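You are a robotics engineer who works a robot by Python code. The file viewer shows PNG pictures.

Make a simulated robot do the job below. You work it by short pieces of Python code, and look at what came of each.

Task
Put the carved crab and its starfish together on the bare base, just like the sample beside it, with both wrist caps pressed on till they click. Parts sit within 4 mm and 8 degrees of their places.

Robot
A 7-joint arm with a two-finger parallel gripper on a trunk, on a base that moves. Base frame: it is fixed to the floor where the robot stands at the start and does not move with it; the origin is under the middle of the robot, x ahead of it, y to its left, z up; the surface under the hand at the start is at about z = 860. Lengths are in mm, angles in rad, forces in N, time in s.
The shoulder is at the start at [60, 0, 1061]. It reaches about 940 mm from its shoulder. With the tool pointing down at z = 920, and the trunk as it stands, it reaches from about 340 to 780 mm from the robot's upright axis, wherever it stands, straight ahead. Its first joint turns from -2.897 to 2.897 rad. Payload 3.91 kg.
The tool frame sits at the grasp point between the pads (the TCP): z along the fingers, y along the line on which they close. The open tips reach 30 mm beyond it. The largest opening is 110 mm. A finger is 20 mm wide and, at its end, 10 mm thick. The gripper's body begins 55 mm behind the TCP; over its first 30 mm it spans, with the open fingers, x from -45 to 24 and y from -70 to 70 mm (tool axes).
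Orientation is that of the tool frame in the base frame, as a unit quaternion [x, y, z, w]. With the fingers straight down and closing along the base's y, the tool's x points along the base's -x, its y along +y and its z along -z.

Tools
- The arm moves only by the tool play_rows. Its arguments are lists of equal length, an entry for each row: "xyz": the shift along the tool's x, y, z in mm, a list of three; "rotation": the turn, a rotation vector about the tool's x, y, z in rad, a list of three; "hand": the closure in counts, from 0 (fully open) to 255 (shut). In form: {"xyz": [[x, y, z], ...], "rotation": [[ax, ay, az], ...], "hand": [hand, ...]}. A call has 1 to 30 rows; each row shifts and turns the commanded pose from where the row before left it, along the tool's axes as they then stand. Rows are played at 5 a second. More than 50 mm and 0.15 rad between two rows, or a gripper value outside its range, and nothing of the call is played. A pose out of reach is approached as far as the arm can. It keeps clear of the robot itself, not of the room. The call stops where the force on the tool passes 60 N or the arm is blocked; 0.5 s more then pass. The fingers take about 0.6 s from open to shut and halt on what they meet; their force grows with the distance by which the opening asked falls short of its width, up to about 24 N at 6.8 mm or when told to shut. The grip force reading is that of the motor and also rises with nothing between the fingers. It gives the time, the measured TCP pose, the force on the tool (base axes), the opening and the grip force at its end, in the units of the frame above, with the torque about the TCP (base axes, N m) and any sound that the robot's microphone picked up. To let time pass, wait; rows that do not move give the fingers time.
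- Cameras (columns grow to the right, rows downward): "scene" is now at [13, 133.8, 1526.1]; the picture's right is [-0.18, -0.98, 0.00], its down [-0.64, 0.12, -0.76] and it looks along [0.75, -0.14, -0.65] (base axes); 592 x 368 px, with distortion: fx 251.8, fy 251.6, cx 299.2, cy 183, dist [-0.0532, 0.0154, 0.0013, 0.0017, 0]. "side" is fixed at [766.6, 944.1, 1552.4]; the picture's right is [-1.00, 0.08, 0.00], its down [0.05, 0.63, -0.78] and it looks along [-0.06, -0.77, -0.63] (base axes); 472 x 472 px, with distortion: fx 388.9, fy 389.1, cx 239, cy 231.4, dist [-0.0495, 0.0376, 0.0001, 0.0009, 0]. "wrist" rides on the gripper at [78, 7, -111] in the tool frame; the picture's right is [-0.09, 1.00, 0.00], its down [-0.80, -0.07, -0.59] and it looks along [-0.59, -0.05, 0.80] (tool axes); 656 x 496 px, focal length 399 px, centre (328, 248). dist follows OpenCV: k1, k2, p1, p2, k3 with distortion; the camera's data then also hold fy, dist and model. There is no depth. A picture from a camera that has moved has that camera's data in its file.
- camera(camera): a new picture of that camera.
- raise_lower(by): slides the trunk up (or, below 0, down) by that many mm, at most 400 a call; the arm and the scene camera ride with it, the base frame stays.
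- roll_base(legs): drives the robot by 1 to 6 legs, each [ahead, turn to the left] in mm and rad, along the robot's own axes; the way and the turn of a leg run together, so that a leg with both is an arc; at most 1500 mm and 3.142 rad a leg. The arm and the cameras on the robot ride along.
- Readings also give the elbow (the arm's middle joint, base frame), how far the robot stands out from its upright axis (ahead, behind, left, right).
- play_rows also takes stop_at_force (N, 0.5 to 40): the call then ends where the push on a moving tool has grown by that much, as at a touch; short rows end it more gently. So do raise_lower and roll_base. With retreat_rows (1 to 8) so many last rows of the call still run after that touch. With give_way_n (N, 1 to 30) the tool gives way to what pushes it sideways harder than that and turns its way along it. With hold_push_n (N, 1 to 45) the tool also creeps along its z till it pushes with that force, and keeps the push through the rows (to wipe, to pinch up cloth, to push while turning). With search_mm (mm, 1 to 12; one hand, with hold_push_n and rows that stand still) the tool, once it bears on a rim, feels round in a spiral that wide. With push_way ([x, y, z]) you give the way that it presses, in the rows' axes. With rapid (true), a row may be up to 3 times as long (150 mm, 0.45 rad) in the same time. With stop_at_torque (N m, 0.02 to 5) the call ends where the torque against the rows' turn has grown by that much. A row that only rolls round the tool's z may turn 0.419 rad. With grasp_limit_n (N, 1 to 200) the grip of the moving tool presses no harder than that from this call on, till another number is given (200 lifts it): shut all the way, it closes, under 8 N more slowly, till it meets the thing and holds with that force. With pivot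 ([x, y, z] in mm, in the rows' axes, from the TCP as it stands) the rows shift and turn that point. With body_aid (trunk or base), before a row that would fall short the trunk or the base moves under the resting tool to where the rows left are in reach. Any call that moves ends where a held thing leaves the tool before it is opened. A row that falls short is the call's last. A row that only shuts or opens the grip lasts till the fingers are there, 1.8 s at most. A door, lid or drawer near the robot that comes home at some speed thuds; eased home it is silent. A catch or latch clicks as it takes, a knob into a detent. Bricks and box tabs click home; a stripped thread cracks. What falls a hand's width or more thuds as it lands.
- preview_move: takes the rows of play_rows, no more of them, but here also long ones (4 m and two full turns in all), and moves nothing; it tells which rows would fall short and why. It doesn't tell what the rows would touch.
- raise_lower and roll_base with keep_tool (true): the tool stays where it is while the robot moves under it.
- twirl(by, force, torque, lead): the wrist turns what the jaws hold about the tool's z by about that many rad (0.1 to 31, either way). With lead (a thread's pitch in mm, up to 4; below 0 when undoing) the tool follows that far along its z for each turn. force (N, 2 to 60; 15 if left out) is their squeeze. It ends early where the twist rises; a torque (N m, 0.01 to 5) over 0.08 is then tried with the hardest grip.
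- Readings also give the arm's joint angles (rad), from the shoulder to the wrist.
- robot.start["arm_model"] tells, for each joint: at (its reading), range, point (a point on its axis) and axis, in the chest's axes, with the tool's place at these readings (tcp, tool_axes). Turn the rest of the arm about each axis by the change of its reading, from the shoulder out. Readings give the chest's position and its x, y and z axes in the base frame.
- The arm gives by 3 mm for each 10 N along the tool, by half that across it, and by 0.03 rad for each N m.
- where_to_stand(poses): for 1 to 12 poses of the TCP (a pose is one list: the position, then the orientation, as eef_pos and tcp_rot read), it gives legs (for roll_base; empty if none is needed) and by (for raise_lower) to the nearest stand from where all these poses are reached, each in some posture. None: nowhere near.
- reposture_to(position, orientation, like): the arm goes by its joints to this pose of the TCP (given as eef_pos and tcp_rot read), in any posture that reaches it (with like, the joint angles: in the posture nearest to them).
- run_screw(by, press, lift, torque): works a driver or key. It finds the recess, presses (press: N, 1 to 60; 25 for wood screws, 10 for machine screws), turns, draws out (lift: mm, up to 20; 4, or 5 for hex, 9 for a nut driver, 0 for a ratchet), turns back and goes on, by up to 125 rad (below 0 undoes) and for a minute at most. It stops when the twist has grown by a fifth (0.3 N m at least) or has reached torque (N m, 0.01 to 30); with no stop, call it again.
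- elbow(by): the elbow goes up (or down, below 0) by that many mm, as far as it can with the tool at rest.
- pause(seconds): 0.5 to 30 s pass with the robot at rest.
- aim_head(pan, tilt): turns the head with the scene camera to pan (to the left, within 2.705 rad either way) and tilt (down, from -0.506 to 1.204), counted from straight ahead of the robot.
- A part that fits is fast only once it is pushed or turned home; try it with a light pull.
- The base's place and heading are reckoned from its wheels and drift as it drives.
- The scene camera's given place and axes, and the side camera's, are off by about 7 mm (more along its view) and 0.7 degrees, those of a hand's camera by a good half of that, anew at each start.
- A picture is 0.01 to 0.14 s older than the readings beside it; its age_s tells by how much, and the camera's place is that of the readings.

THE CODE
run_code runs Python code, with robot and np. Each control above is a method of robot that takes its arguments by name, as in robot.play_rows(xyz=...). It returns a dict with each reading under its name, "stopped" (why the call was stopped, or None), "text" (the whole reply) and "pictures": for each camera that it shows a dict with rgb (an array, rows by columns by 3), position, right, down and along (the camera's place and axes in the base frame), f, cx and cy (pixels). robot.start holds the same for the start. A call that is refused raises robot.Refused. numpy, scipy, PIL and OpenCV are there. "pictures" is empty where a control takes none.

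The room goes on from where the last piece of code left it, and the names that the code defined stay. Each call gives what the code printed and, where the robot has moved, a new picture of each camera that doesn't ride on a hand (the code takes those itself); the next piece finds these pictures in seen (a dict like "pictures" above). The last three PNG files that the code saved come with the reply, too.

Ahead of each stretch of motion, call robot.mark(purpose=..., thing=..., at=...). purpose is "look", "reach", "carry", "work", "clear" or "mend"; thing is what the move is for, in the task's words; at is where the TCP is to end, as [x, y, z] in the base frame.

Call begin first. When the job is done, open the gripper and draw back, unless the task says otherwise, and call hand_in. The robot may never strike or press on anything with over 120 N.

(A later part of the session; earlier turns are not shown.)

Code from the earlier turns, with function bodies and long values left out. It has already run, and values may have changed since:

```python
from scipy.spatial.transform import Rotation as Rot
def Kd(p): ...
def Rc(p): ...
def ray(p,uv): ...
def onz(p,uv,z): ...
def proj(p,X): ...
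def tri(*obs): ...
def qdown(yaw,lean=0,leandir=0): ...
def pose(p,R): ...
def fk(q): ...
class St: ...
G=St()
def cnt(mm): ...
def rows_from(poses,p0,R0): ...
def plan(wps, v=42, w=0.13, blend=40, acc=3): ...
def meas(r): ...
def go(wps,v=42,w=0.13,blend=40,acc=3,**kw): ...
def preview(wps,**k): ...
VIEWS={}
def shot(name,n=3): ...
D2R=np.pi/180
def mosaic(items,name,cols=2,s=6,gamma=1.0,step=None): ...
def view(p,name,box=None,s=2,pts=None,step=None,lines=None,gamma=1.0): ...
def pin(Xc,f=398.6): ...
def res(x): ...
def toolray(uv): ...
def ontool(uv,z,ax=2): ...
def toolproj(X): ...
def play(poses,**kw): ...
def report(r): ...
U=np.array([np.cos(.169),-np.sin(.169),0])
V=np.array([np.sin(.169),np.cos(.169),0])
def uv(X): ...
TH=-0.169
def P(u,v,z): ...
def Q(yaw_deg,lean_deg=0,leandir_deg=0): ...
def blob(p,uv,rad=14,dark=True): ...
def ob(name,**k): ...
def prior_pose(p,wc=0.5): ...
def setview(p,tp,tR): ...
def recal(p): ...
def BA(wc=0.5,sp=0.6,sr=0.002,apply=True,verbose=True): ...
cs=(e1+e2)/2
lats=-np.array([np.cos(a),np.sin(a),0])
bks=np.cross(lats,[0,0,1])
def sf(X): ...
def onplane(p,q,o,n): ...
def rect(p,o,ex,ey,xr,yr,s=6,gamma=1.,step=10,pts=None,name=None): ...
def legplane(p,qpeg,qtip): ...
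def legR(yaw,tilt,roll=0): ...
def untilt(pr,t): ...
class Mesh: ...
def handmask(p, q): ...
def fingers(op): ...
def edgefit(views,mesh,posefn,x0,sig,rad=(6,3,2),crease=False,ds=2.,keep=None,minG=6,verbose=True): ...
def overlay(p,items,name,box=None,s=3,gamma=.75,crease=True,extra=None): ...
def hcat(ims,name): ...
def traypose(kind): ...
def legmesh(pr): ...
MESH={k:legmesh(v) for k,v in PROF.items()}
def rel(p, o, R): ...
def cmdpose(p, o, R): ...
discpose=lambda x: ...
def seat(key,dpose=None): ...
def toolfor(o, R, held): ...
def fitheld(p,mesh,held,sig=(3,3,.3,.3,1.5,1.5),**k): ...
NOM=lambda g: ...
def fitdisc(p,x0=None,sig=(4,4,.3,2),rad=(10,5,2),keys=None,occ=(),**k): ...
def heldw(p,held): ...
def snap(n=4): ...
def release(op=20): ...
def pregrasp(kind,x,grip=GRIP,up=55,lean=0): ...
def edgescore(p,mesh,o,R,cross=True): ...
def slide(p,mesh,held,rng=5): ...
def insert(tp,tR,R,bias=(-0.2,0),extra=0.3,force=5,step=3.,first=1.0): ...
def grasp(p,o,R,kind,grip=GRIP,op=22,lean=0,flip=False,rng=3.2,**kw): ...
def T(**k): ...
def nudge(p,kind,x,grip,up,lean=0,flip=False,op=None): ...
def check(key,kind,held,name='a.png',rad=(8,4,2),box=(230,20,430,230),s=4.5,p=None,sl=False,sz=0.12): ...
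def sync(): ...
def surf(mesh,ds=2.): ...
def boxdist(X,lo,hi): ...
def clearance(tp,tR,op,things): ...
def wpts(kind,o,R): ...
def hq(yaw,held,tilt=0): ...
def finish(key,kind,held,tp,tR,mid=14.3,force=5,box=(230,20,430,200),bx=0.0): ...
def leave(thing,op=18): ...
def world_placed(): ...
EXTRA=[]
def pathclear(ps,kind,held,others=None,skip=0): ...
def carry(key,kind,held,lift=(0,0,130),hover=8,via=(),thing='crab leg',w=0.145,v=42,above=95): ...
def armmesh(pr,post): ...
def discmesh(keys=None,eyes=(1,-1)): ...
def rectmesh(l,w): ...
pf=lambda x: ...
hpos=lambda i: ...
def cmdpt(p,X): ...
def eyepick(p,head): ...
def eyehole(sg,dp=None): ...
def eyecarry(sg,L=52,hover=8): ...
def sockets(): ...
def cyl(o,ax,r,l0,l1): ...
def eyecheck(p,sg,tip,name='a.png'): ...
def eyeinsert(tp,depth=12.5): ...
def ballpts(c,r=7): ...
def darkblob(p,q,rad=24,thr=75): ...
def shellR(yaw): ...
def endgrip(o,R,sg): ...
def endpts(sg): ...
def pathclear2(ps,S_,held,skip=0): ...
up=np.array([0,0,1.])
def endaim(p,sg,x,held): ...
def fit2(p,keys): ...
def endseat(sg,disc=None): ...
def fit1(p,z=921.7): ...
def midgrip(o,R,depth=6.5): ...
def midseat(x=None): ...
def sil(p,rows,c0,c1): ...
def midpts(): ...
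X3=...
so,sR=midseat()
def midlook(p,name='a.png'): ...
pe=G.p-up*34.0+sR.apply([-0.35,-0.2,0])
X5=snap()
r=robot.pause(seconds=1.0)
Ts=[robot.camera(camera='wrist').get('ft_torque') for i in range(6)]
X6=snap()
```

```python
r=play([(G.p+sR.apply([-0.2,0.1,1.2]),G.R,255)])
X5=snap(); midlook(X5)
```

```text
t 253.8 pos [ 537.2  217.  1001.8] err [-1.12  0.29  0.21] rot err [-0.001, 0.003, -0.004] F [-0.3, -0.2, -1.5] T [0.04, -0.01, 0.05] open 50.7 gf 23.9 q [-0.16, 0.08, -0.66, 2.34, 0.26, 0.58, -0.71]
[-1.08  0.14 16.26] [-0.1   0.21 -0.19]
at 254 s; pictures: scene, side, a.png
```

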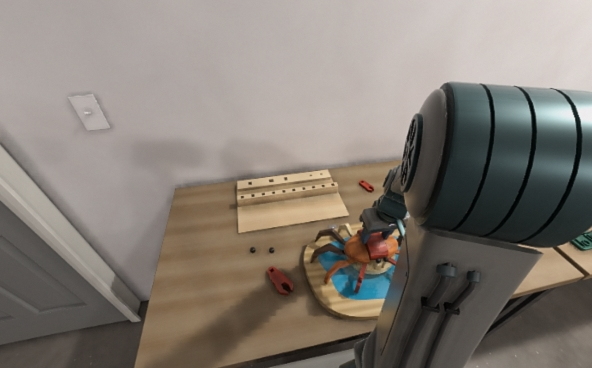

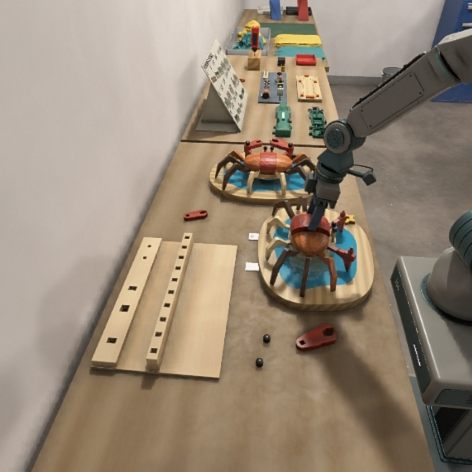

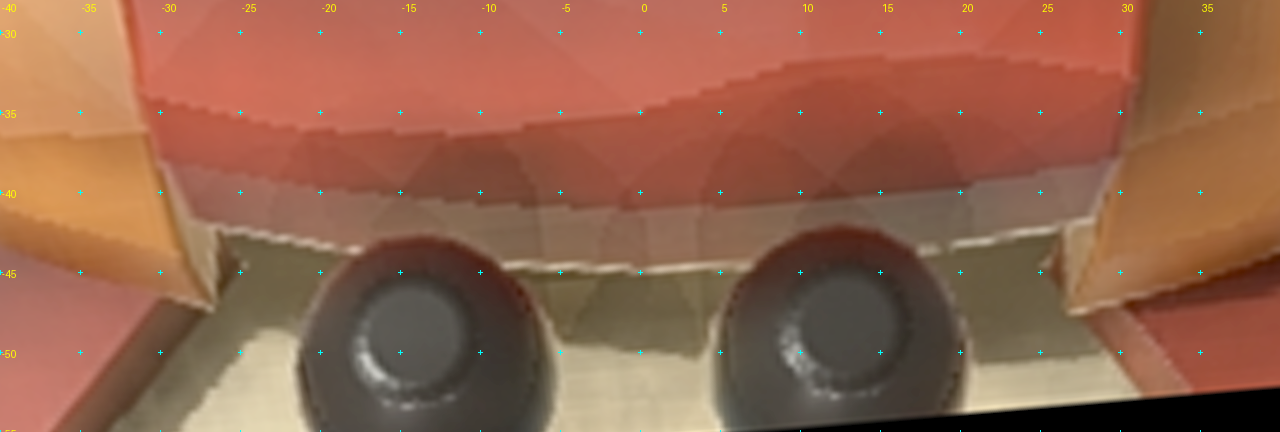

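```python
pe=G.p-up*16.26
r=play([(pe+up*k,G.R,255) for k in [15,13.5,12,10.5]],stop_at_force=4.5)
print('left',(G.p-pe)[2])
X5=snap(); midlook(X5)
```

```text
t 255.0 pos [537.4 216.8 996.9] err [-0.92  0.09  1.07] rot err [-0.001, 0.011, -0.004] F [-2.9, -0.1, -0.4] T [0.03, 0.15, -0.02] open 50.7 gf 24.5 q [-0.15, 0.1, -0.65, 2.34, 0.28, 0.57, -0.73]
left 10.5
[-0.79 -0.49 11.73] [-0.09  0.53 -0.21]
at 255 s; pictures: scene, side, a.png
```

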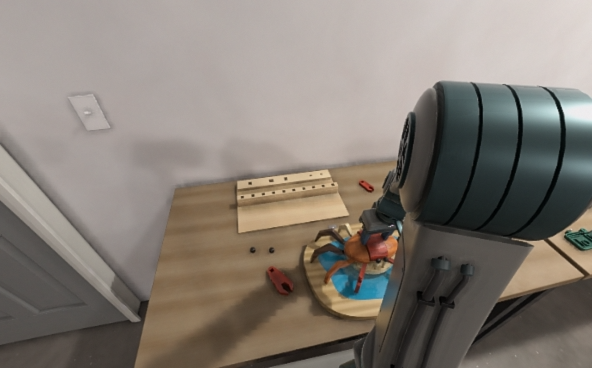

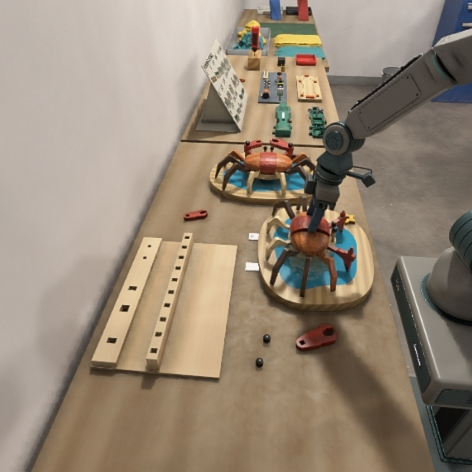

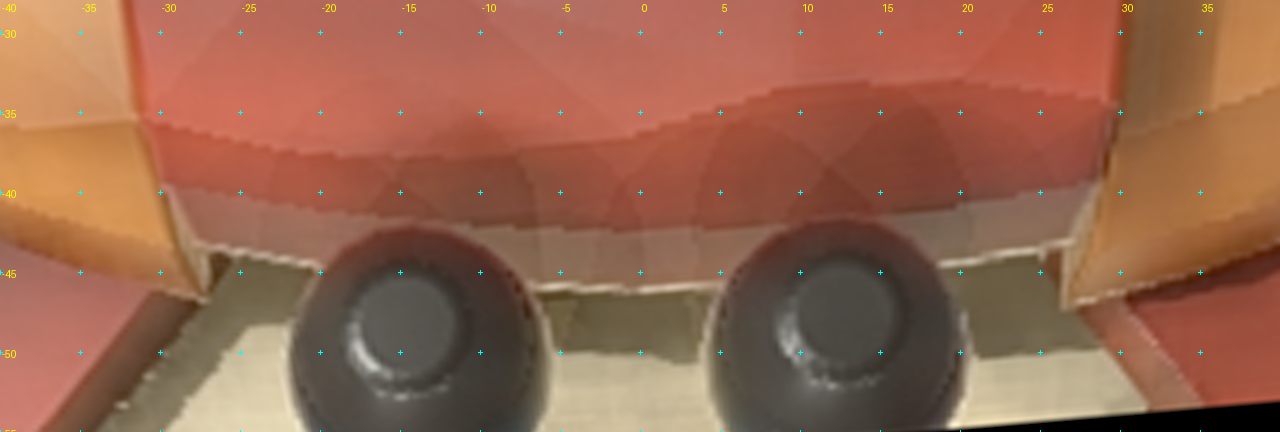

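```python
r=play([(G.p+sR.apply([-0.6,0,-0.9]),G.R,255)],stop_at_force=5)
robot.mark(purpose='clear',thing='red middle shell piece',at=(G.p+[0,0,50]).tolist())
release(57); sync()
X7=snap(); midlook(X7,'b.png'); view(X7,'a.png',None,2)
```

```text
t 255.6 pos [537.1 216.9 994.7] err [-0.62  0.11 -0.23] rot err [-0.001, 0.001, -0.004] F [-1.6, 0.5, -0.7] T [0.06, 0.09, -0.01] open 50.7 gf 23.9 q [-0.15, 0.1, -0.65, 2.35, 0.28, 0.56, -0.74]
t 256.1 pos [537.3 216.9 994.8] err [-0.42  0.11 -0.13] rot err [0.001, 0.005, -0.002] F [0.0, -0.1, 0.5] T [0.01, 0.0, 0.01] open 57.0 gf 0.1 q [-0.15, 0.1, -0.65, 2.35, 0.28, 0.56, -0.74]
   > mean force: [-0.66, 0.19, -0.29]
[-0.9  -0.27  9.99] [-0.06  0.28 -0.12]
at 256 s; pictures: scene, side, b.png, a.png
```

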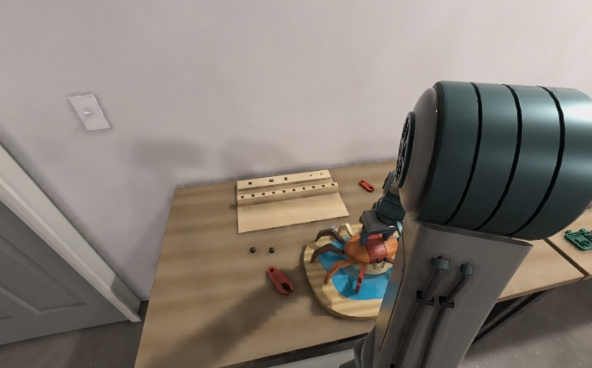

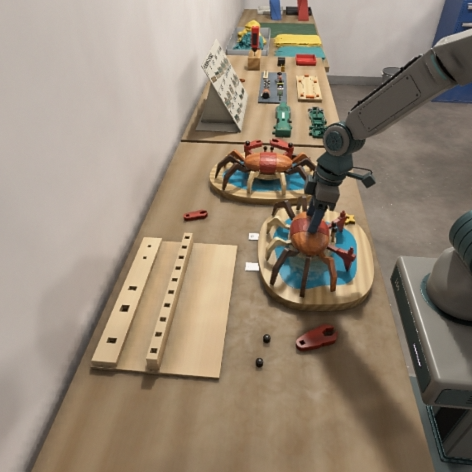

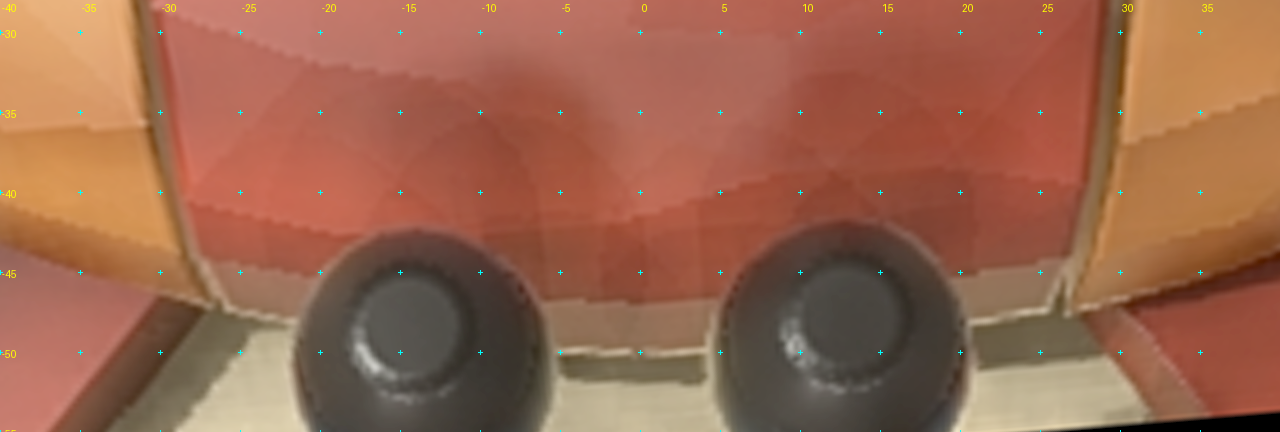

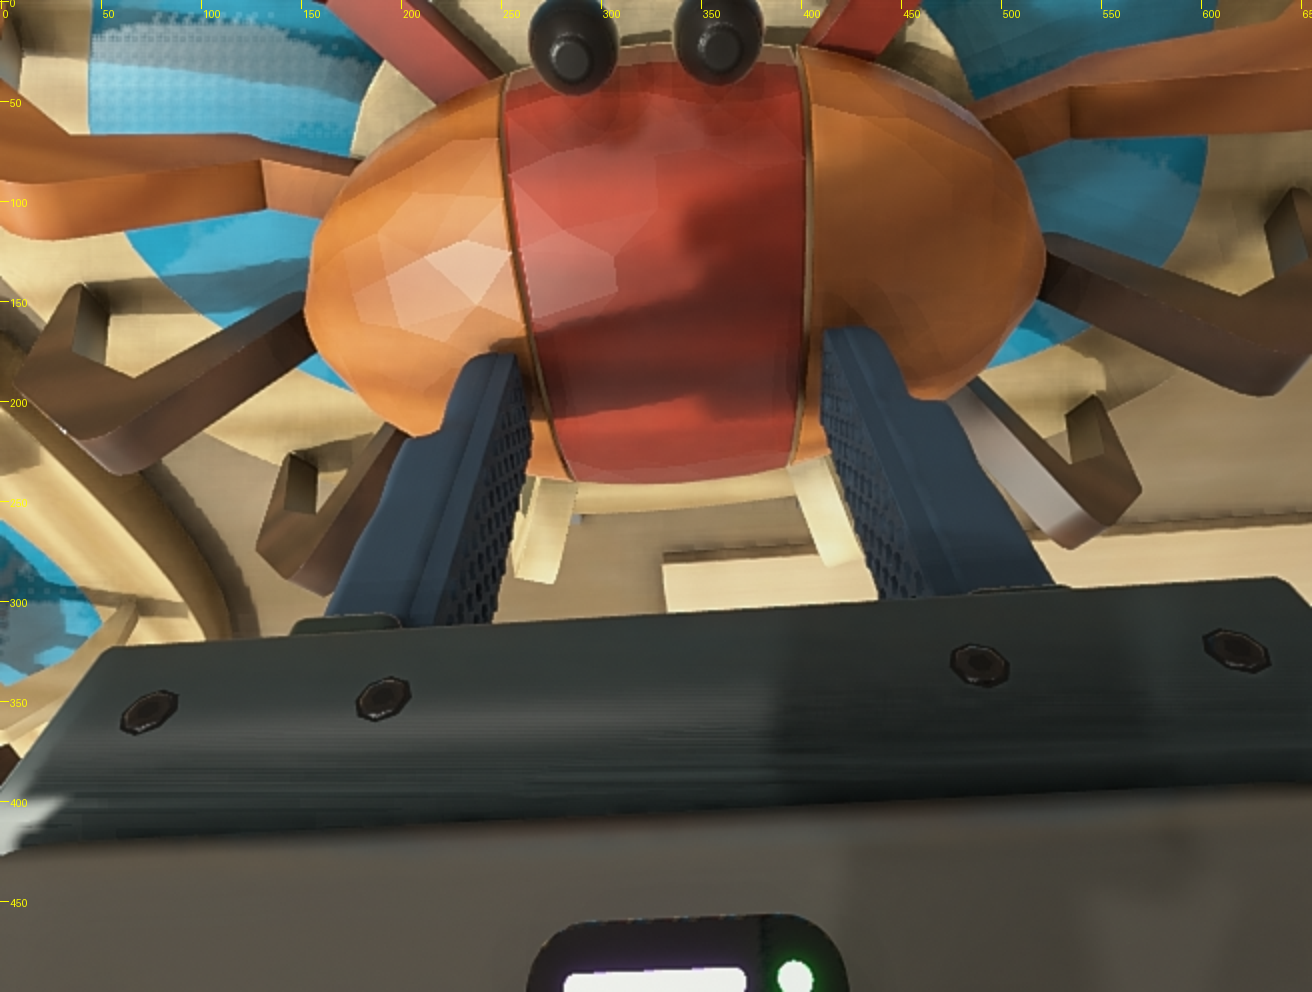

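```python
so,sR=midseat(); EXTRA.append(sR.apply(midpts())+so)
def seenby(X,dmax=500):
    out=[]
    for k,p in VIEWS.items():
        try:
            if 'tpa' not in p: continue
            q=proj(p,np.array([X]))[0]; d=np.linalg.norm(p['position']-X)
            if 0<q[0]<656 and 0<q[1]<320 and (X-p['position'])@p['along']>0 and d<dmax and not handmask(p,q[None])[0]:
                out.append((k,q.round(0).tolist(),round(d),round(np.degrees(np.arccos((p['position'][2]-X[2])/d)))))
        except Exception as e: pass
    return out
print(uv(cs),bks,lats)
print('sample +',seenby(cs-bks*45+lats*60+[0,0,-10],700))
print('sample -',seenby(cs-bks*45-lats*60+[0,0,-10],700))
print('big',seenby(P(480,585,872)))
print('small',seenby(P(790,215,872)))
print('cap1',seenby(P(585,582,872)))
print('cap2',seenby(P(596,640,872)))
```

```text
[ 604.16 -114.05  959.3 ] [ 0.17  0.99 -0.  ] [-0.99  0.17 -0.  ]
sample + [('w0', [268.0, 186.0], 335, 29)]
sample - [('w0', [268.0, 293.0], 405, 44)]
big [('w8', [380.0, 127.0], 317, 21), ('x0', [380.0, 42.0], 301, 11), ('x50', [37.0, 300.0], 341, 54), ('x51', [26.0, 299.0], 340, 55), ('x52', [19.0, 310.0], 333, 57), ('x53', [17.0, 313.0], 331, 57), ('x54', [564.0, 223.0], 397, 44), ('x71', [309.0, 301.0], 439, 61)]
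small [('x1', [75.0, 209.0], 453, 43), ('x35', [596.0, 252.0], 280, 35), ('x41', [144.0, 168.0], 250, 47), ('x42', [103.0, 210.0], 212, 54), ('x43', [103.0, 210.0], 212, 54), ('x55', [651.0, 235.0], 285, 41)]
cap1 [('w8', [377.0, 240.0], 366, 36), ('x0', [377.0, 183.0], 335, 28), ('x3', [147.0, 198.0], 265, 47), ('x4', [107.0, 253.0], 225, 54), ('x5', [107.0, 253.0], 225, 54), ('x25', [651.0, 282.0], 354, 55), ('x47', [565.0, 251.0], 363, 63), ('x54', [456.0, 284.0], 403, 45), ('x71', [213.0, 306.0], 459, 63)]
cap2 [('w8', [440.0, 245.0], 382, 39), ('x0', [447.0, 190.0], 350, 32), ('x3', [123.0, 109.0], 230, 38), ('x4', [66.0, 153.0], 187, 45), ('x5', [66.0, 154.0], 187, 45), ('x22', [645.0, 173.0], 297, 57), ('x47', [528.0, 287.0], 406, 66)]
at 256 s; pictures: none, as the robot has not moved
```

```python
view(VIEWS['w0'],'a.png',(180,130,400,330),5.5,gamma=.8)
view(VIEWS['x0'],'b.png',(300,0,500,220),5,gamma=.8)
view(VIEWS['x41'],'c.png',(60,100,260,260),6,gamma=.8)
```

```text
at 256 s; pictures: a.png, b.png, c.png
```

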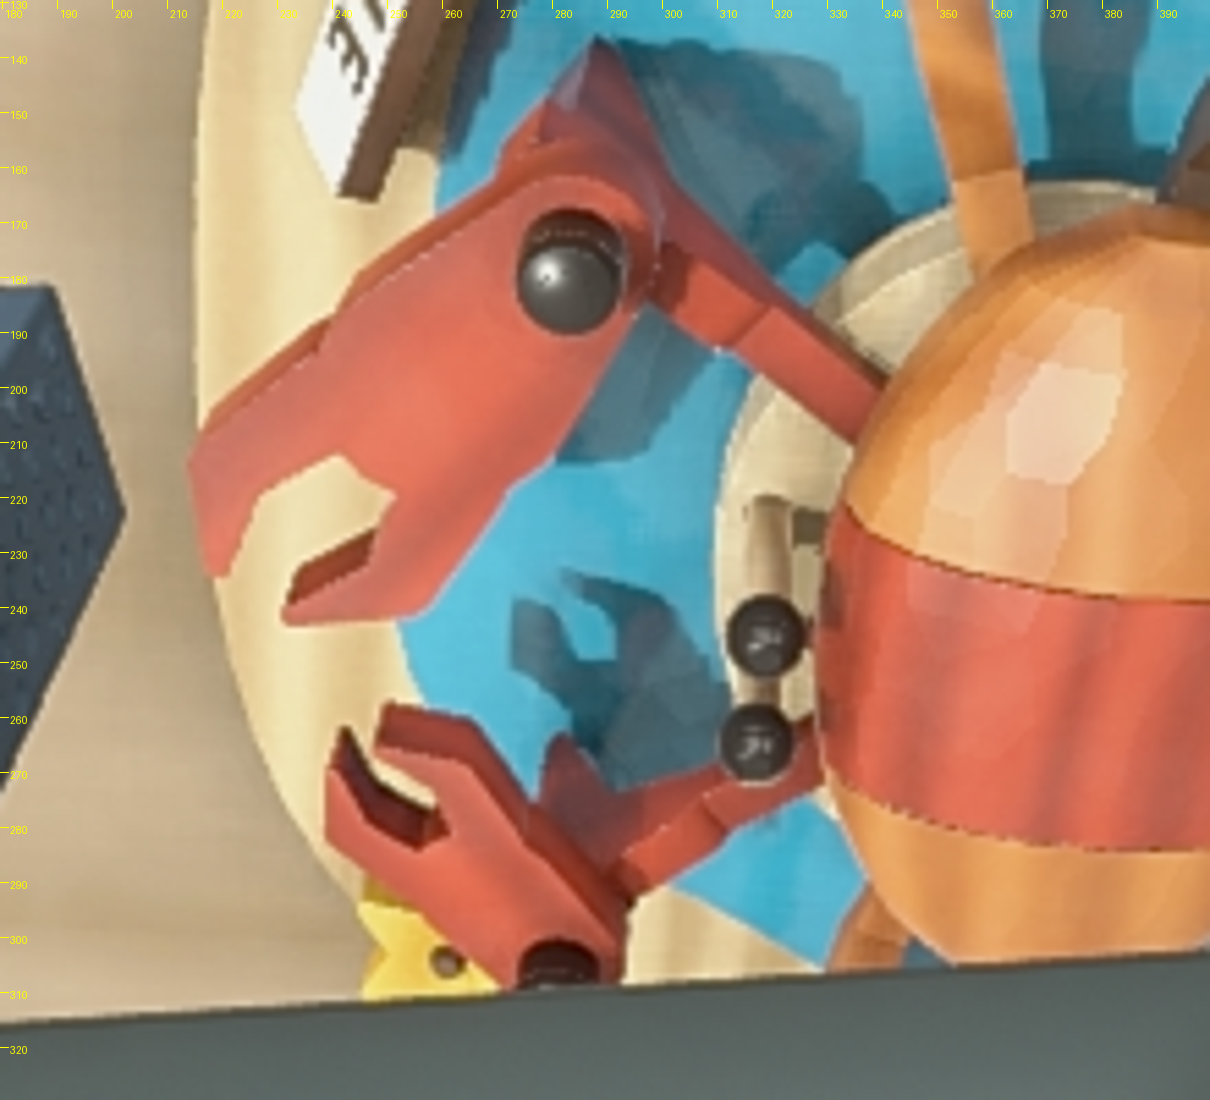

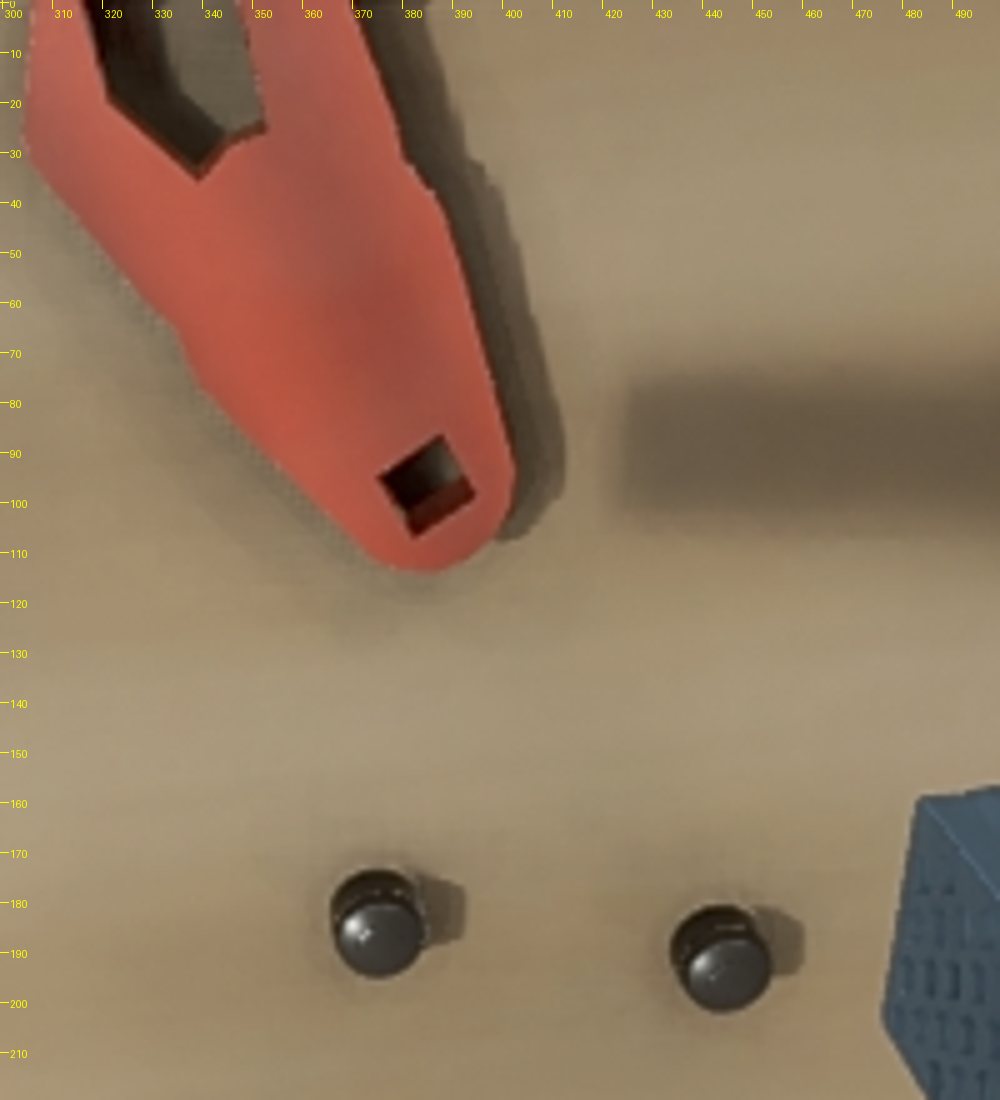

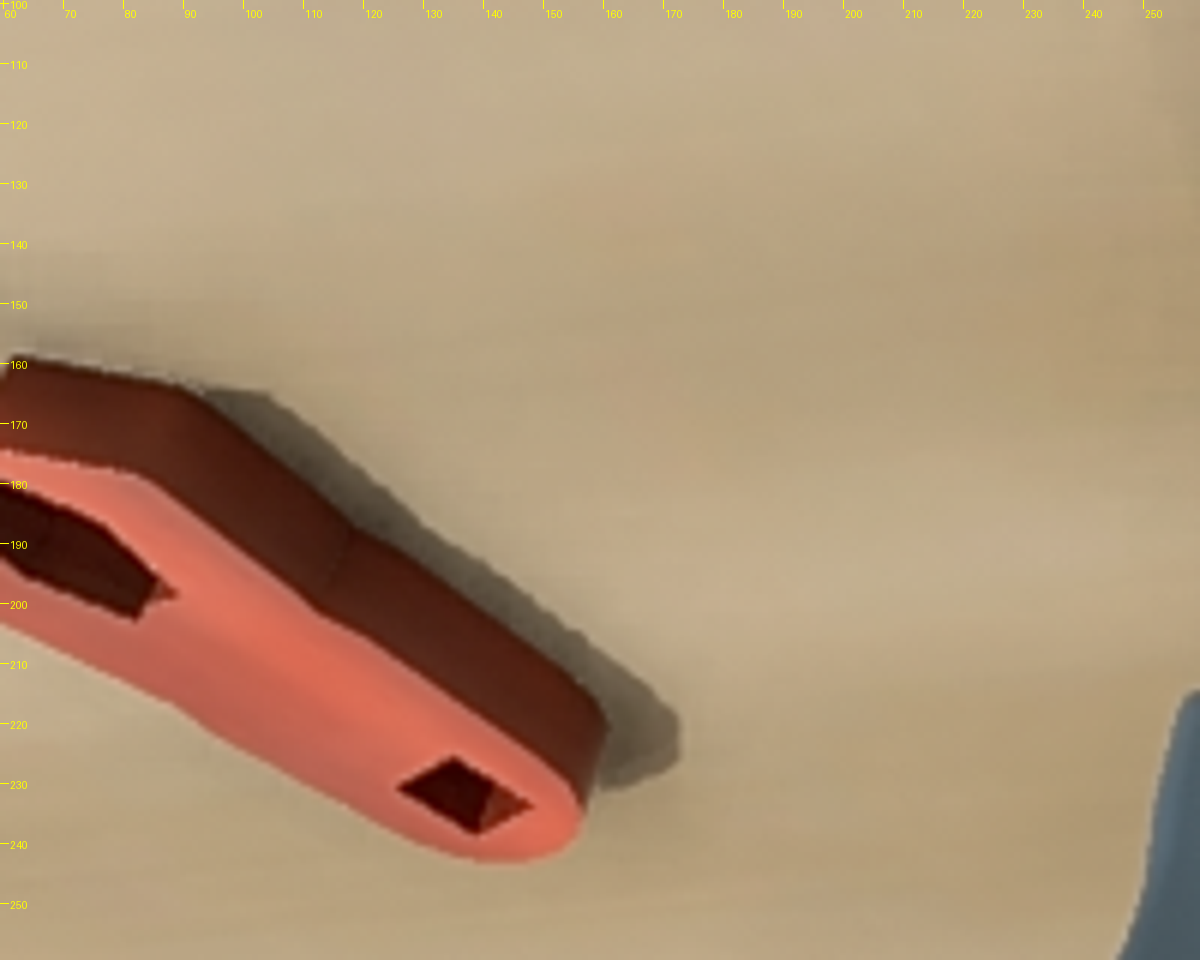

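```python
c0=cs+bks*58.7; c0[2]=949
rect(VIEWS['w0'],c0,bks,lats,(-180,-40),(-100,100),s=5,gamma=.8,name='a.png')
a=rect(VIEWS['w8'],P(0,0,872.5),U,V,(420,545),(520,620),s=6,gamma=.8)
b=rect(VIEWS['x0'],P(0,0,872.5),U,V,(420,545),(520,620),s=6,gamma=.8)
hcat([a,b],'b.png')
ims=[rect(VIEWS[k],P(0,0,872.5),U,V,(740,840),(140,240),s=5,gamma=.8) for k in ('x1','x35','x41')]
hcat(ims,'c.png')
```

```text
at 256 s; pictures: a.png, b.png, c.png
```

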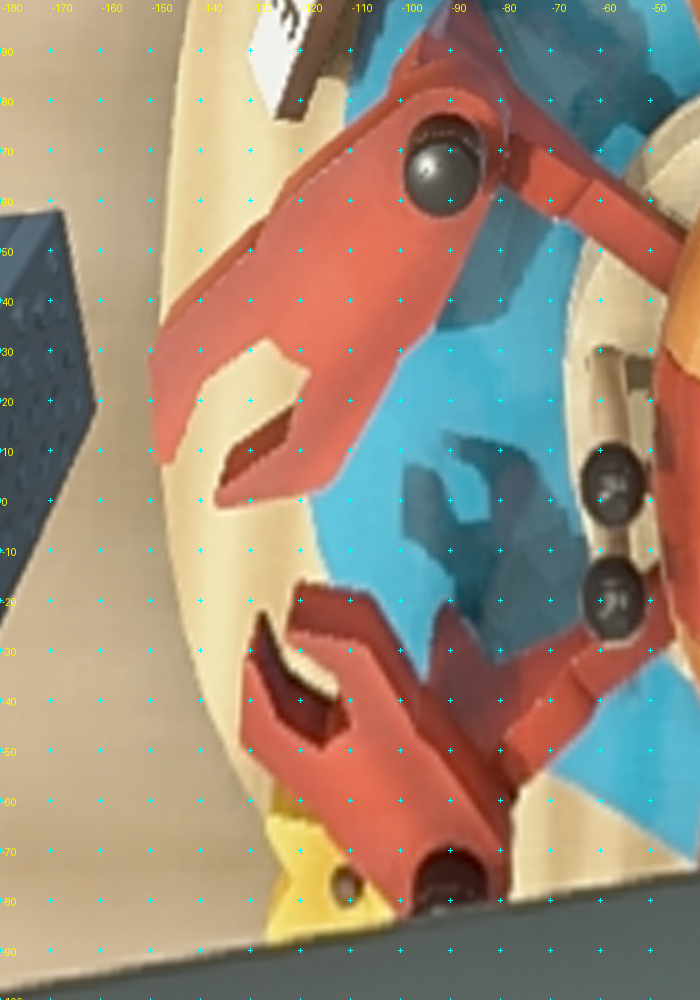

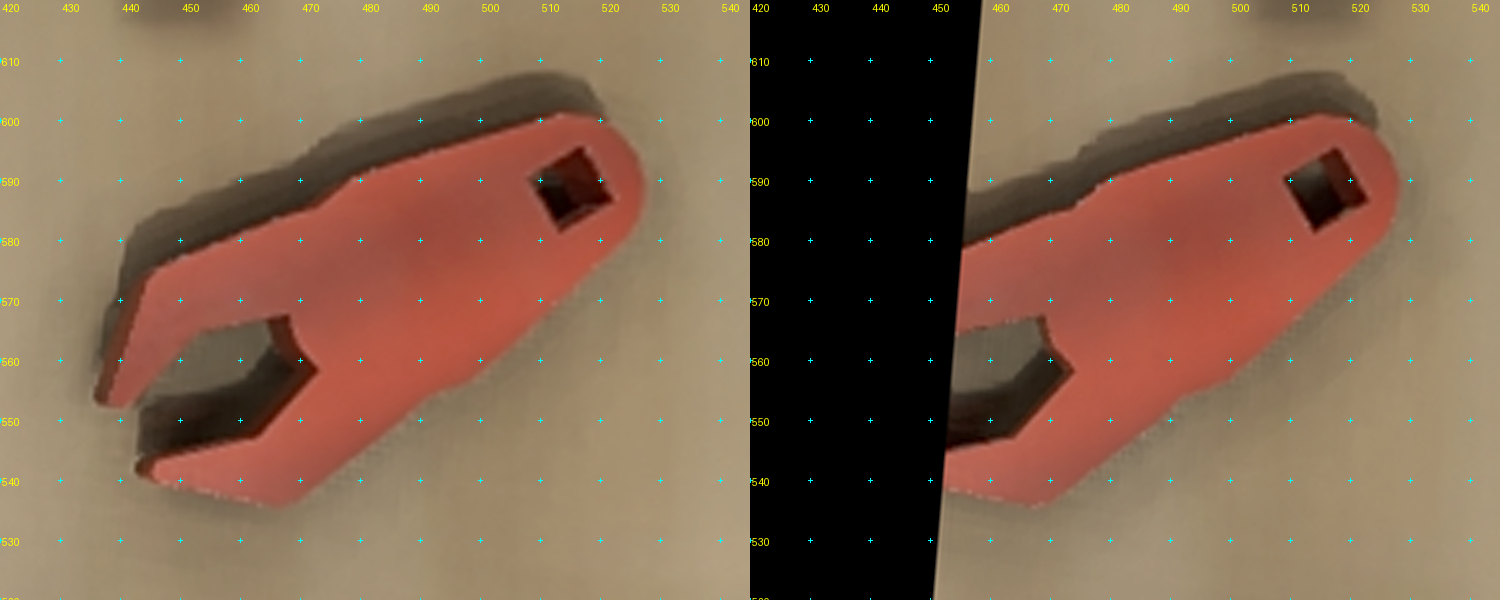

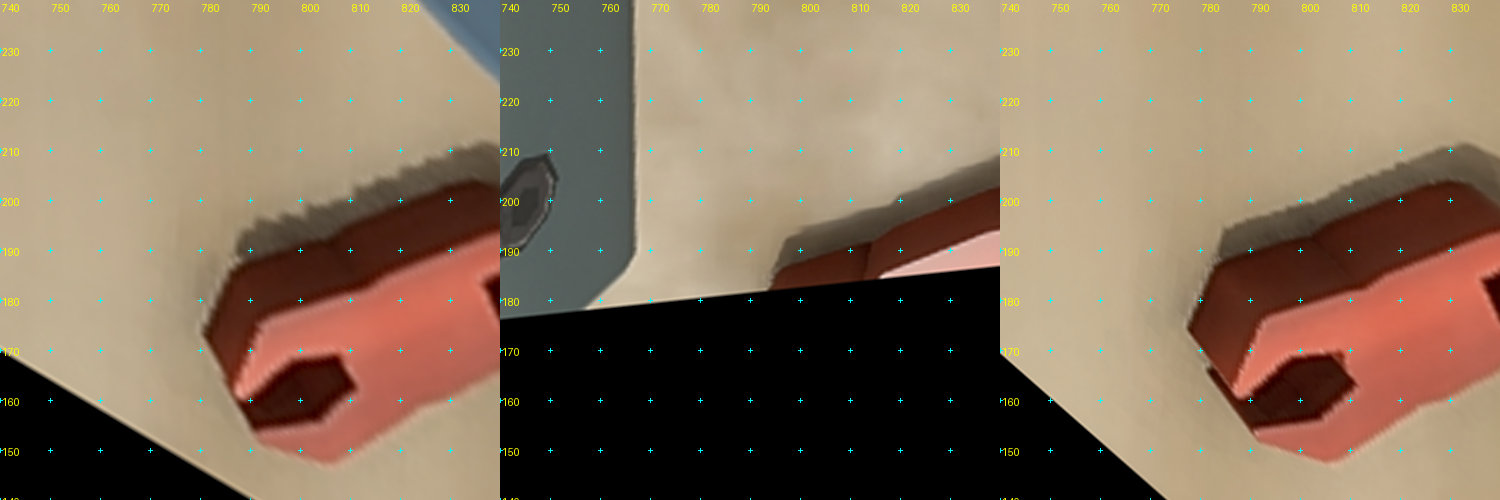

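```python
def ax(deg): 
    R=Rot.from_euler('z',TH+deg*D2R); return R.apply([1,0,0]),R.apply([0,1,0])
e1,e2=ax(209.7)
rect(VIEWS['w8'],P(515.1,588.5,872.5),e1,e2,(-18,92),(-28,28),s=12,gamma=.8,step=5,name='a.png')
e1,e2=ax(207)
a=rect(VIEWS['x41'],P(842.3,183.5,872.5),e1,e2,(-18,72),(-32,22),s=12,gamma=.8,step=5,name='b.png')
b=rect(VIEWS['x42'],P(842.3,183.5,872.5),e1,e2,(-18,72),(-32,22),s=12,gamma=.8,step=5,name='c.png')
for k in ('x41','x42','x1','x35','w8','x0'): print(k,uv(VIEWS[k]['position']).round(1))
print(MESH.keys())
```

```text
x41 [ 652.8  337.3 1041.5]
x42 [668.9 334.6 997.9]
x1 [ 613.7  471.7 1200.4]
x35 [ 851.9  361.7 1101.9]
w8 [ 371.5  554.  1168.5]
x0 [ 429.4  554.1 1167.5]
dict_keys(['dark', 'cream', 'orange', 'arm'])
at 256 s; pictures: a.png, b.png, c.png
```

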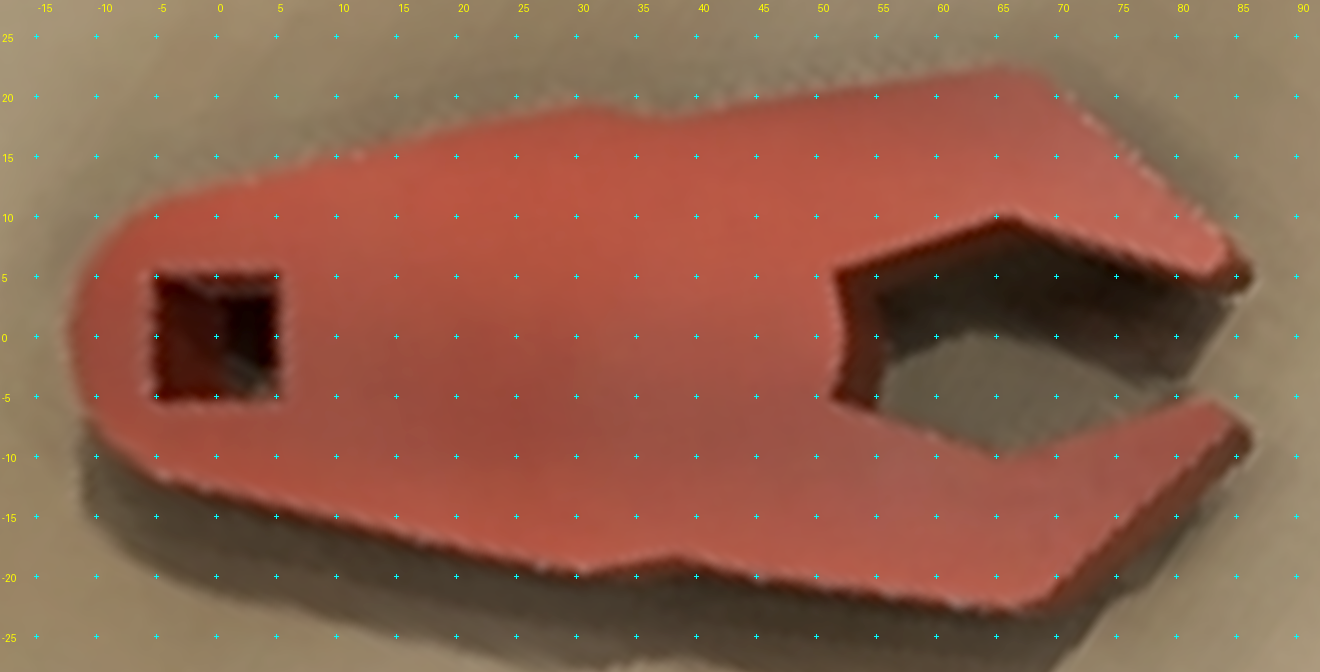

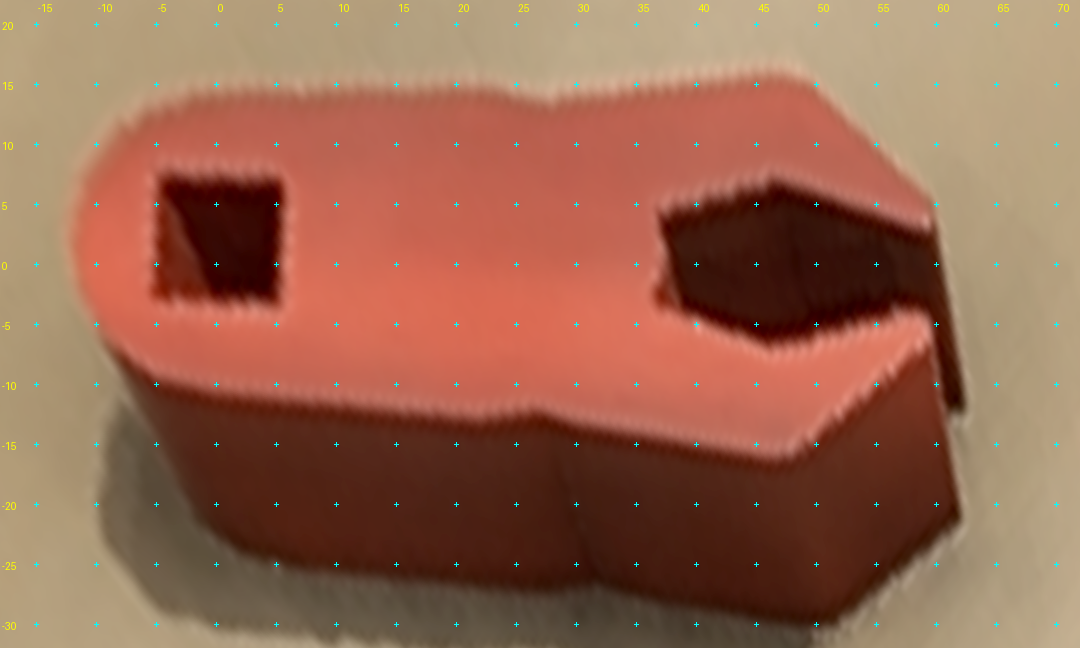

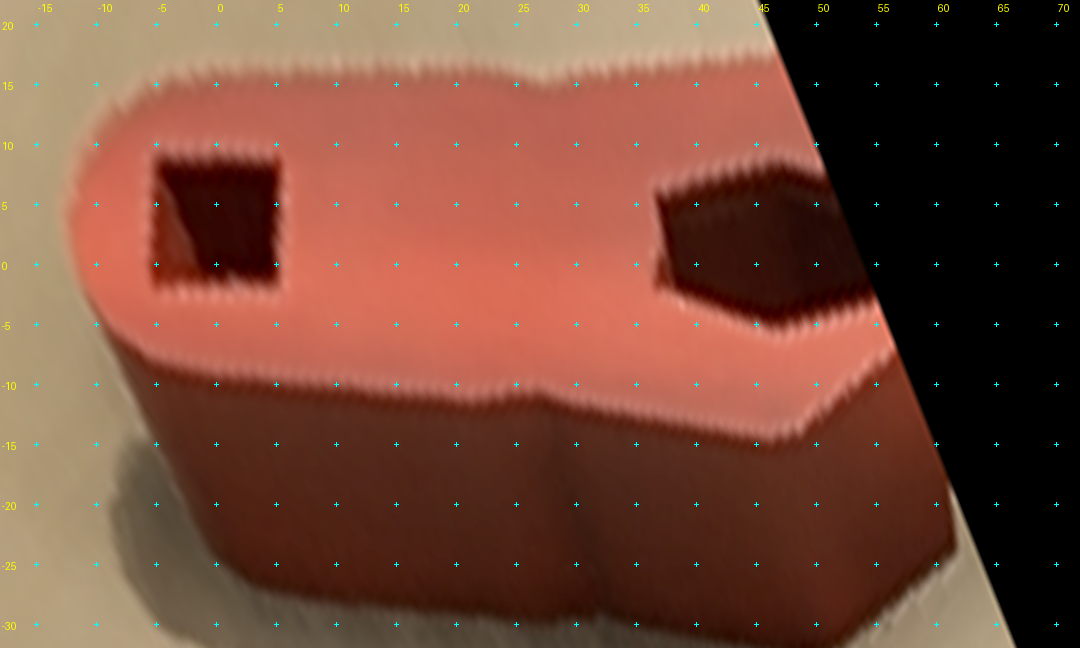

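```python
MZ=np.array([[1,0,0],[0,0,1],[0,1,0.]]); CT=12.0
def clawmesh(half,a0):
    arc=[(12.4*np.cos(a*D2R),12.4*np.sin(a*D2R)) for a in np.linspace(180,a0,6)]
    h=arc+half; poly=h+[(a,-b) for a,b in h[1:-1][::-1]]
    m=Mesh().extrude(poly,0,CT,MZ); c=[np.array([sx*5.35,sy*5.35,CT]) for sx,sy in ((1,1),(-1,1),(-1,-1),(1,-1))]
    m.edges+=[(c[i-1],c[i],None,None) for i in range(4)]; return m
MESH['small']=clawmesh([(21.5,13.8),(27,13.0),(46,16.1),(48.5,15.5),(59.7,5.2),(58.6,3.4),(46.3,6.9),(36.6,3.7),(37.7,0)],94)
MESH['big']=clawmesh([(30.5,19.5),(37.5,18.2),(66,22.6),(69,22),(84.3,7.5),(83,5.2),(66,9.9),(51.3,5.3),(52.3,0)],103)
flat=lambda x:(P(x[0],x[1],x[2]),Rot.from_euler('z',TH+x[3]*D2R))
xs=edgefit([VIEWS['x41'],VIEWS['x42']],MESH['small'],flat,[841.5,183,861.7,204.6],(4,4,.7,3),crease=True)
xb=edgefit([VIEWS['w8'],VIEWS['x0']],MESH['big'],flat,[514.8,588.4,861.7,209.7],(4,4,.3,3),crease=True)
a=overlay(VIEWS['x41'],[(MESH['small'],*flat(xs))],None,s=4); b=overlay(VIEWS['w8'],[(MESH['big'],*flat(xb))],None,s=4); hcat([a,b],'a.png')
def clawseat(key,arm=None):
    o,R=arm or seat(key); return o+R.apply([68,0,25.8]),R*Rot.from_euler('z',(90 if key[-1]=='+' else -90)*D2R)
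RX=Rot.from_euler('x',np.pi)   # tool x along the claw (camera on the jaws' side), fingers down
def clawgrip(o,R,a,tipz=2.5): return o+R.apply([a,0,tipz+30]),R*RX
g,t=clawgrip(*flat(xs),23); pre=g+up*22
tp,tR=clawgrip(*clawseat('arm-'),23); print(uv(g),uv(tp))
wps=[(G.p+up*35,G.R,cnt(55)),(pre+up*95-U*30,t,cnt(44)),(pre,t,cnt(44))]
print(pathclear2(plan(wps),None,None))
preview(wps+[(g,t,cnt(44)),(g+up*140,t,255),(tp+up*70,tR,255),(tp,tR,255)])
```

```text
fit [839.6  184.44 863.58 204.56] n 300 med|e| 0.33
fit [515.69 588.6  859.71 209.72] n 378 med|e| 0.37
[818.68 174.88 896.08] [394.04 247.1  970.25]
[(99.0, 13.8, 96), (99.0, 32.2, 116), (99.0, 36.5, 113), (99.0, 37.8, 114), (99.0, 47.9, 115), (99.0, 64.2, 125), (99.0, 91.7, 137), (99.0, 122.1, 149), (99.0, 155.6, 166), (99.0, 175.9, 170), (99.0, 184.4, 154), (99.0, 189.9, 141), (99.0, 193.6, 136)]
29 every row is in reach
at 256 s; pictures: scene, side, a.png
```

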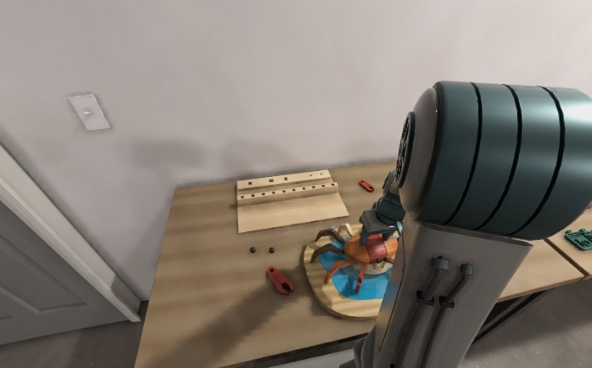

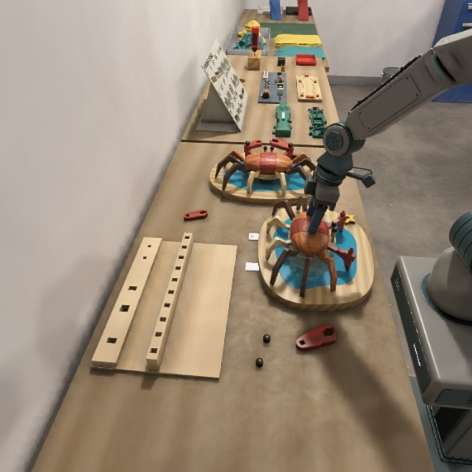

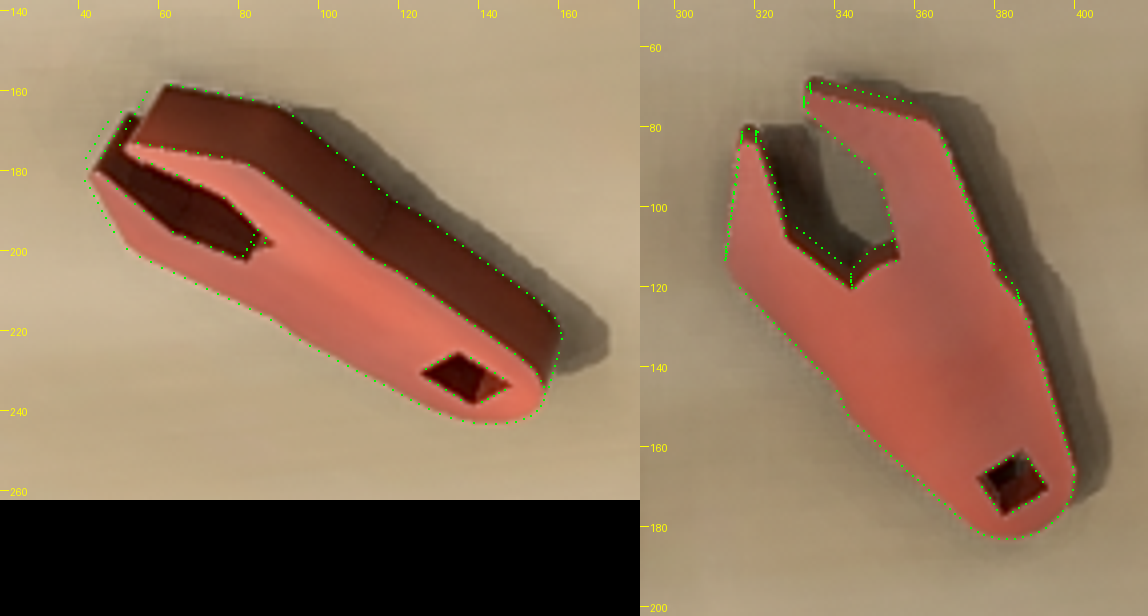

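```python
xs=np.array([840.5,183.8,862.3,204.56]); g,t=clawgrip(*flat(xs),23); pre=g+up*22
robot.mark(purpose='reach',thing='small claw',at=g.tolist())
r=go([(G.p+up*35,G.R,cnt(55)),(pre+up*95-U*30,t,cnt(44)),(pre,t,cnt(44))])
X1=snap(); view(X1,'a.png',None,2)
xs=edgefit([X1],MESH['small'],flat,xs,(4,4,.7,3),crease=True,rad=(10,5,2))
overlay(X1,[(MESH['small'],*flat(xs))],'b.png',s=4)
```

```text
t 259.5 pos [837.8  33.4 916.9] err [ 0.59 -0.51  0.1 ] rot err [0.002, 0.002, -0.005] F [0.1, 0.2, -0.5] T [0.02, -0.01, 0.01] open 44.0 gf 0.1 q [0.26, 1.19, -0.48, 0.68, 0.45, 1.34, -0.98]
fit [842.61 181.73 860.89 204.77] n 185 med|e| 0.28
at 259 s; pictures: scene, side, a.png, b.png
```

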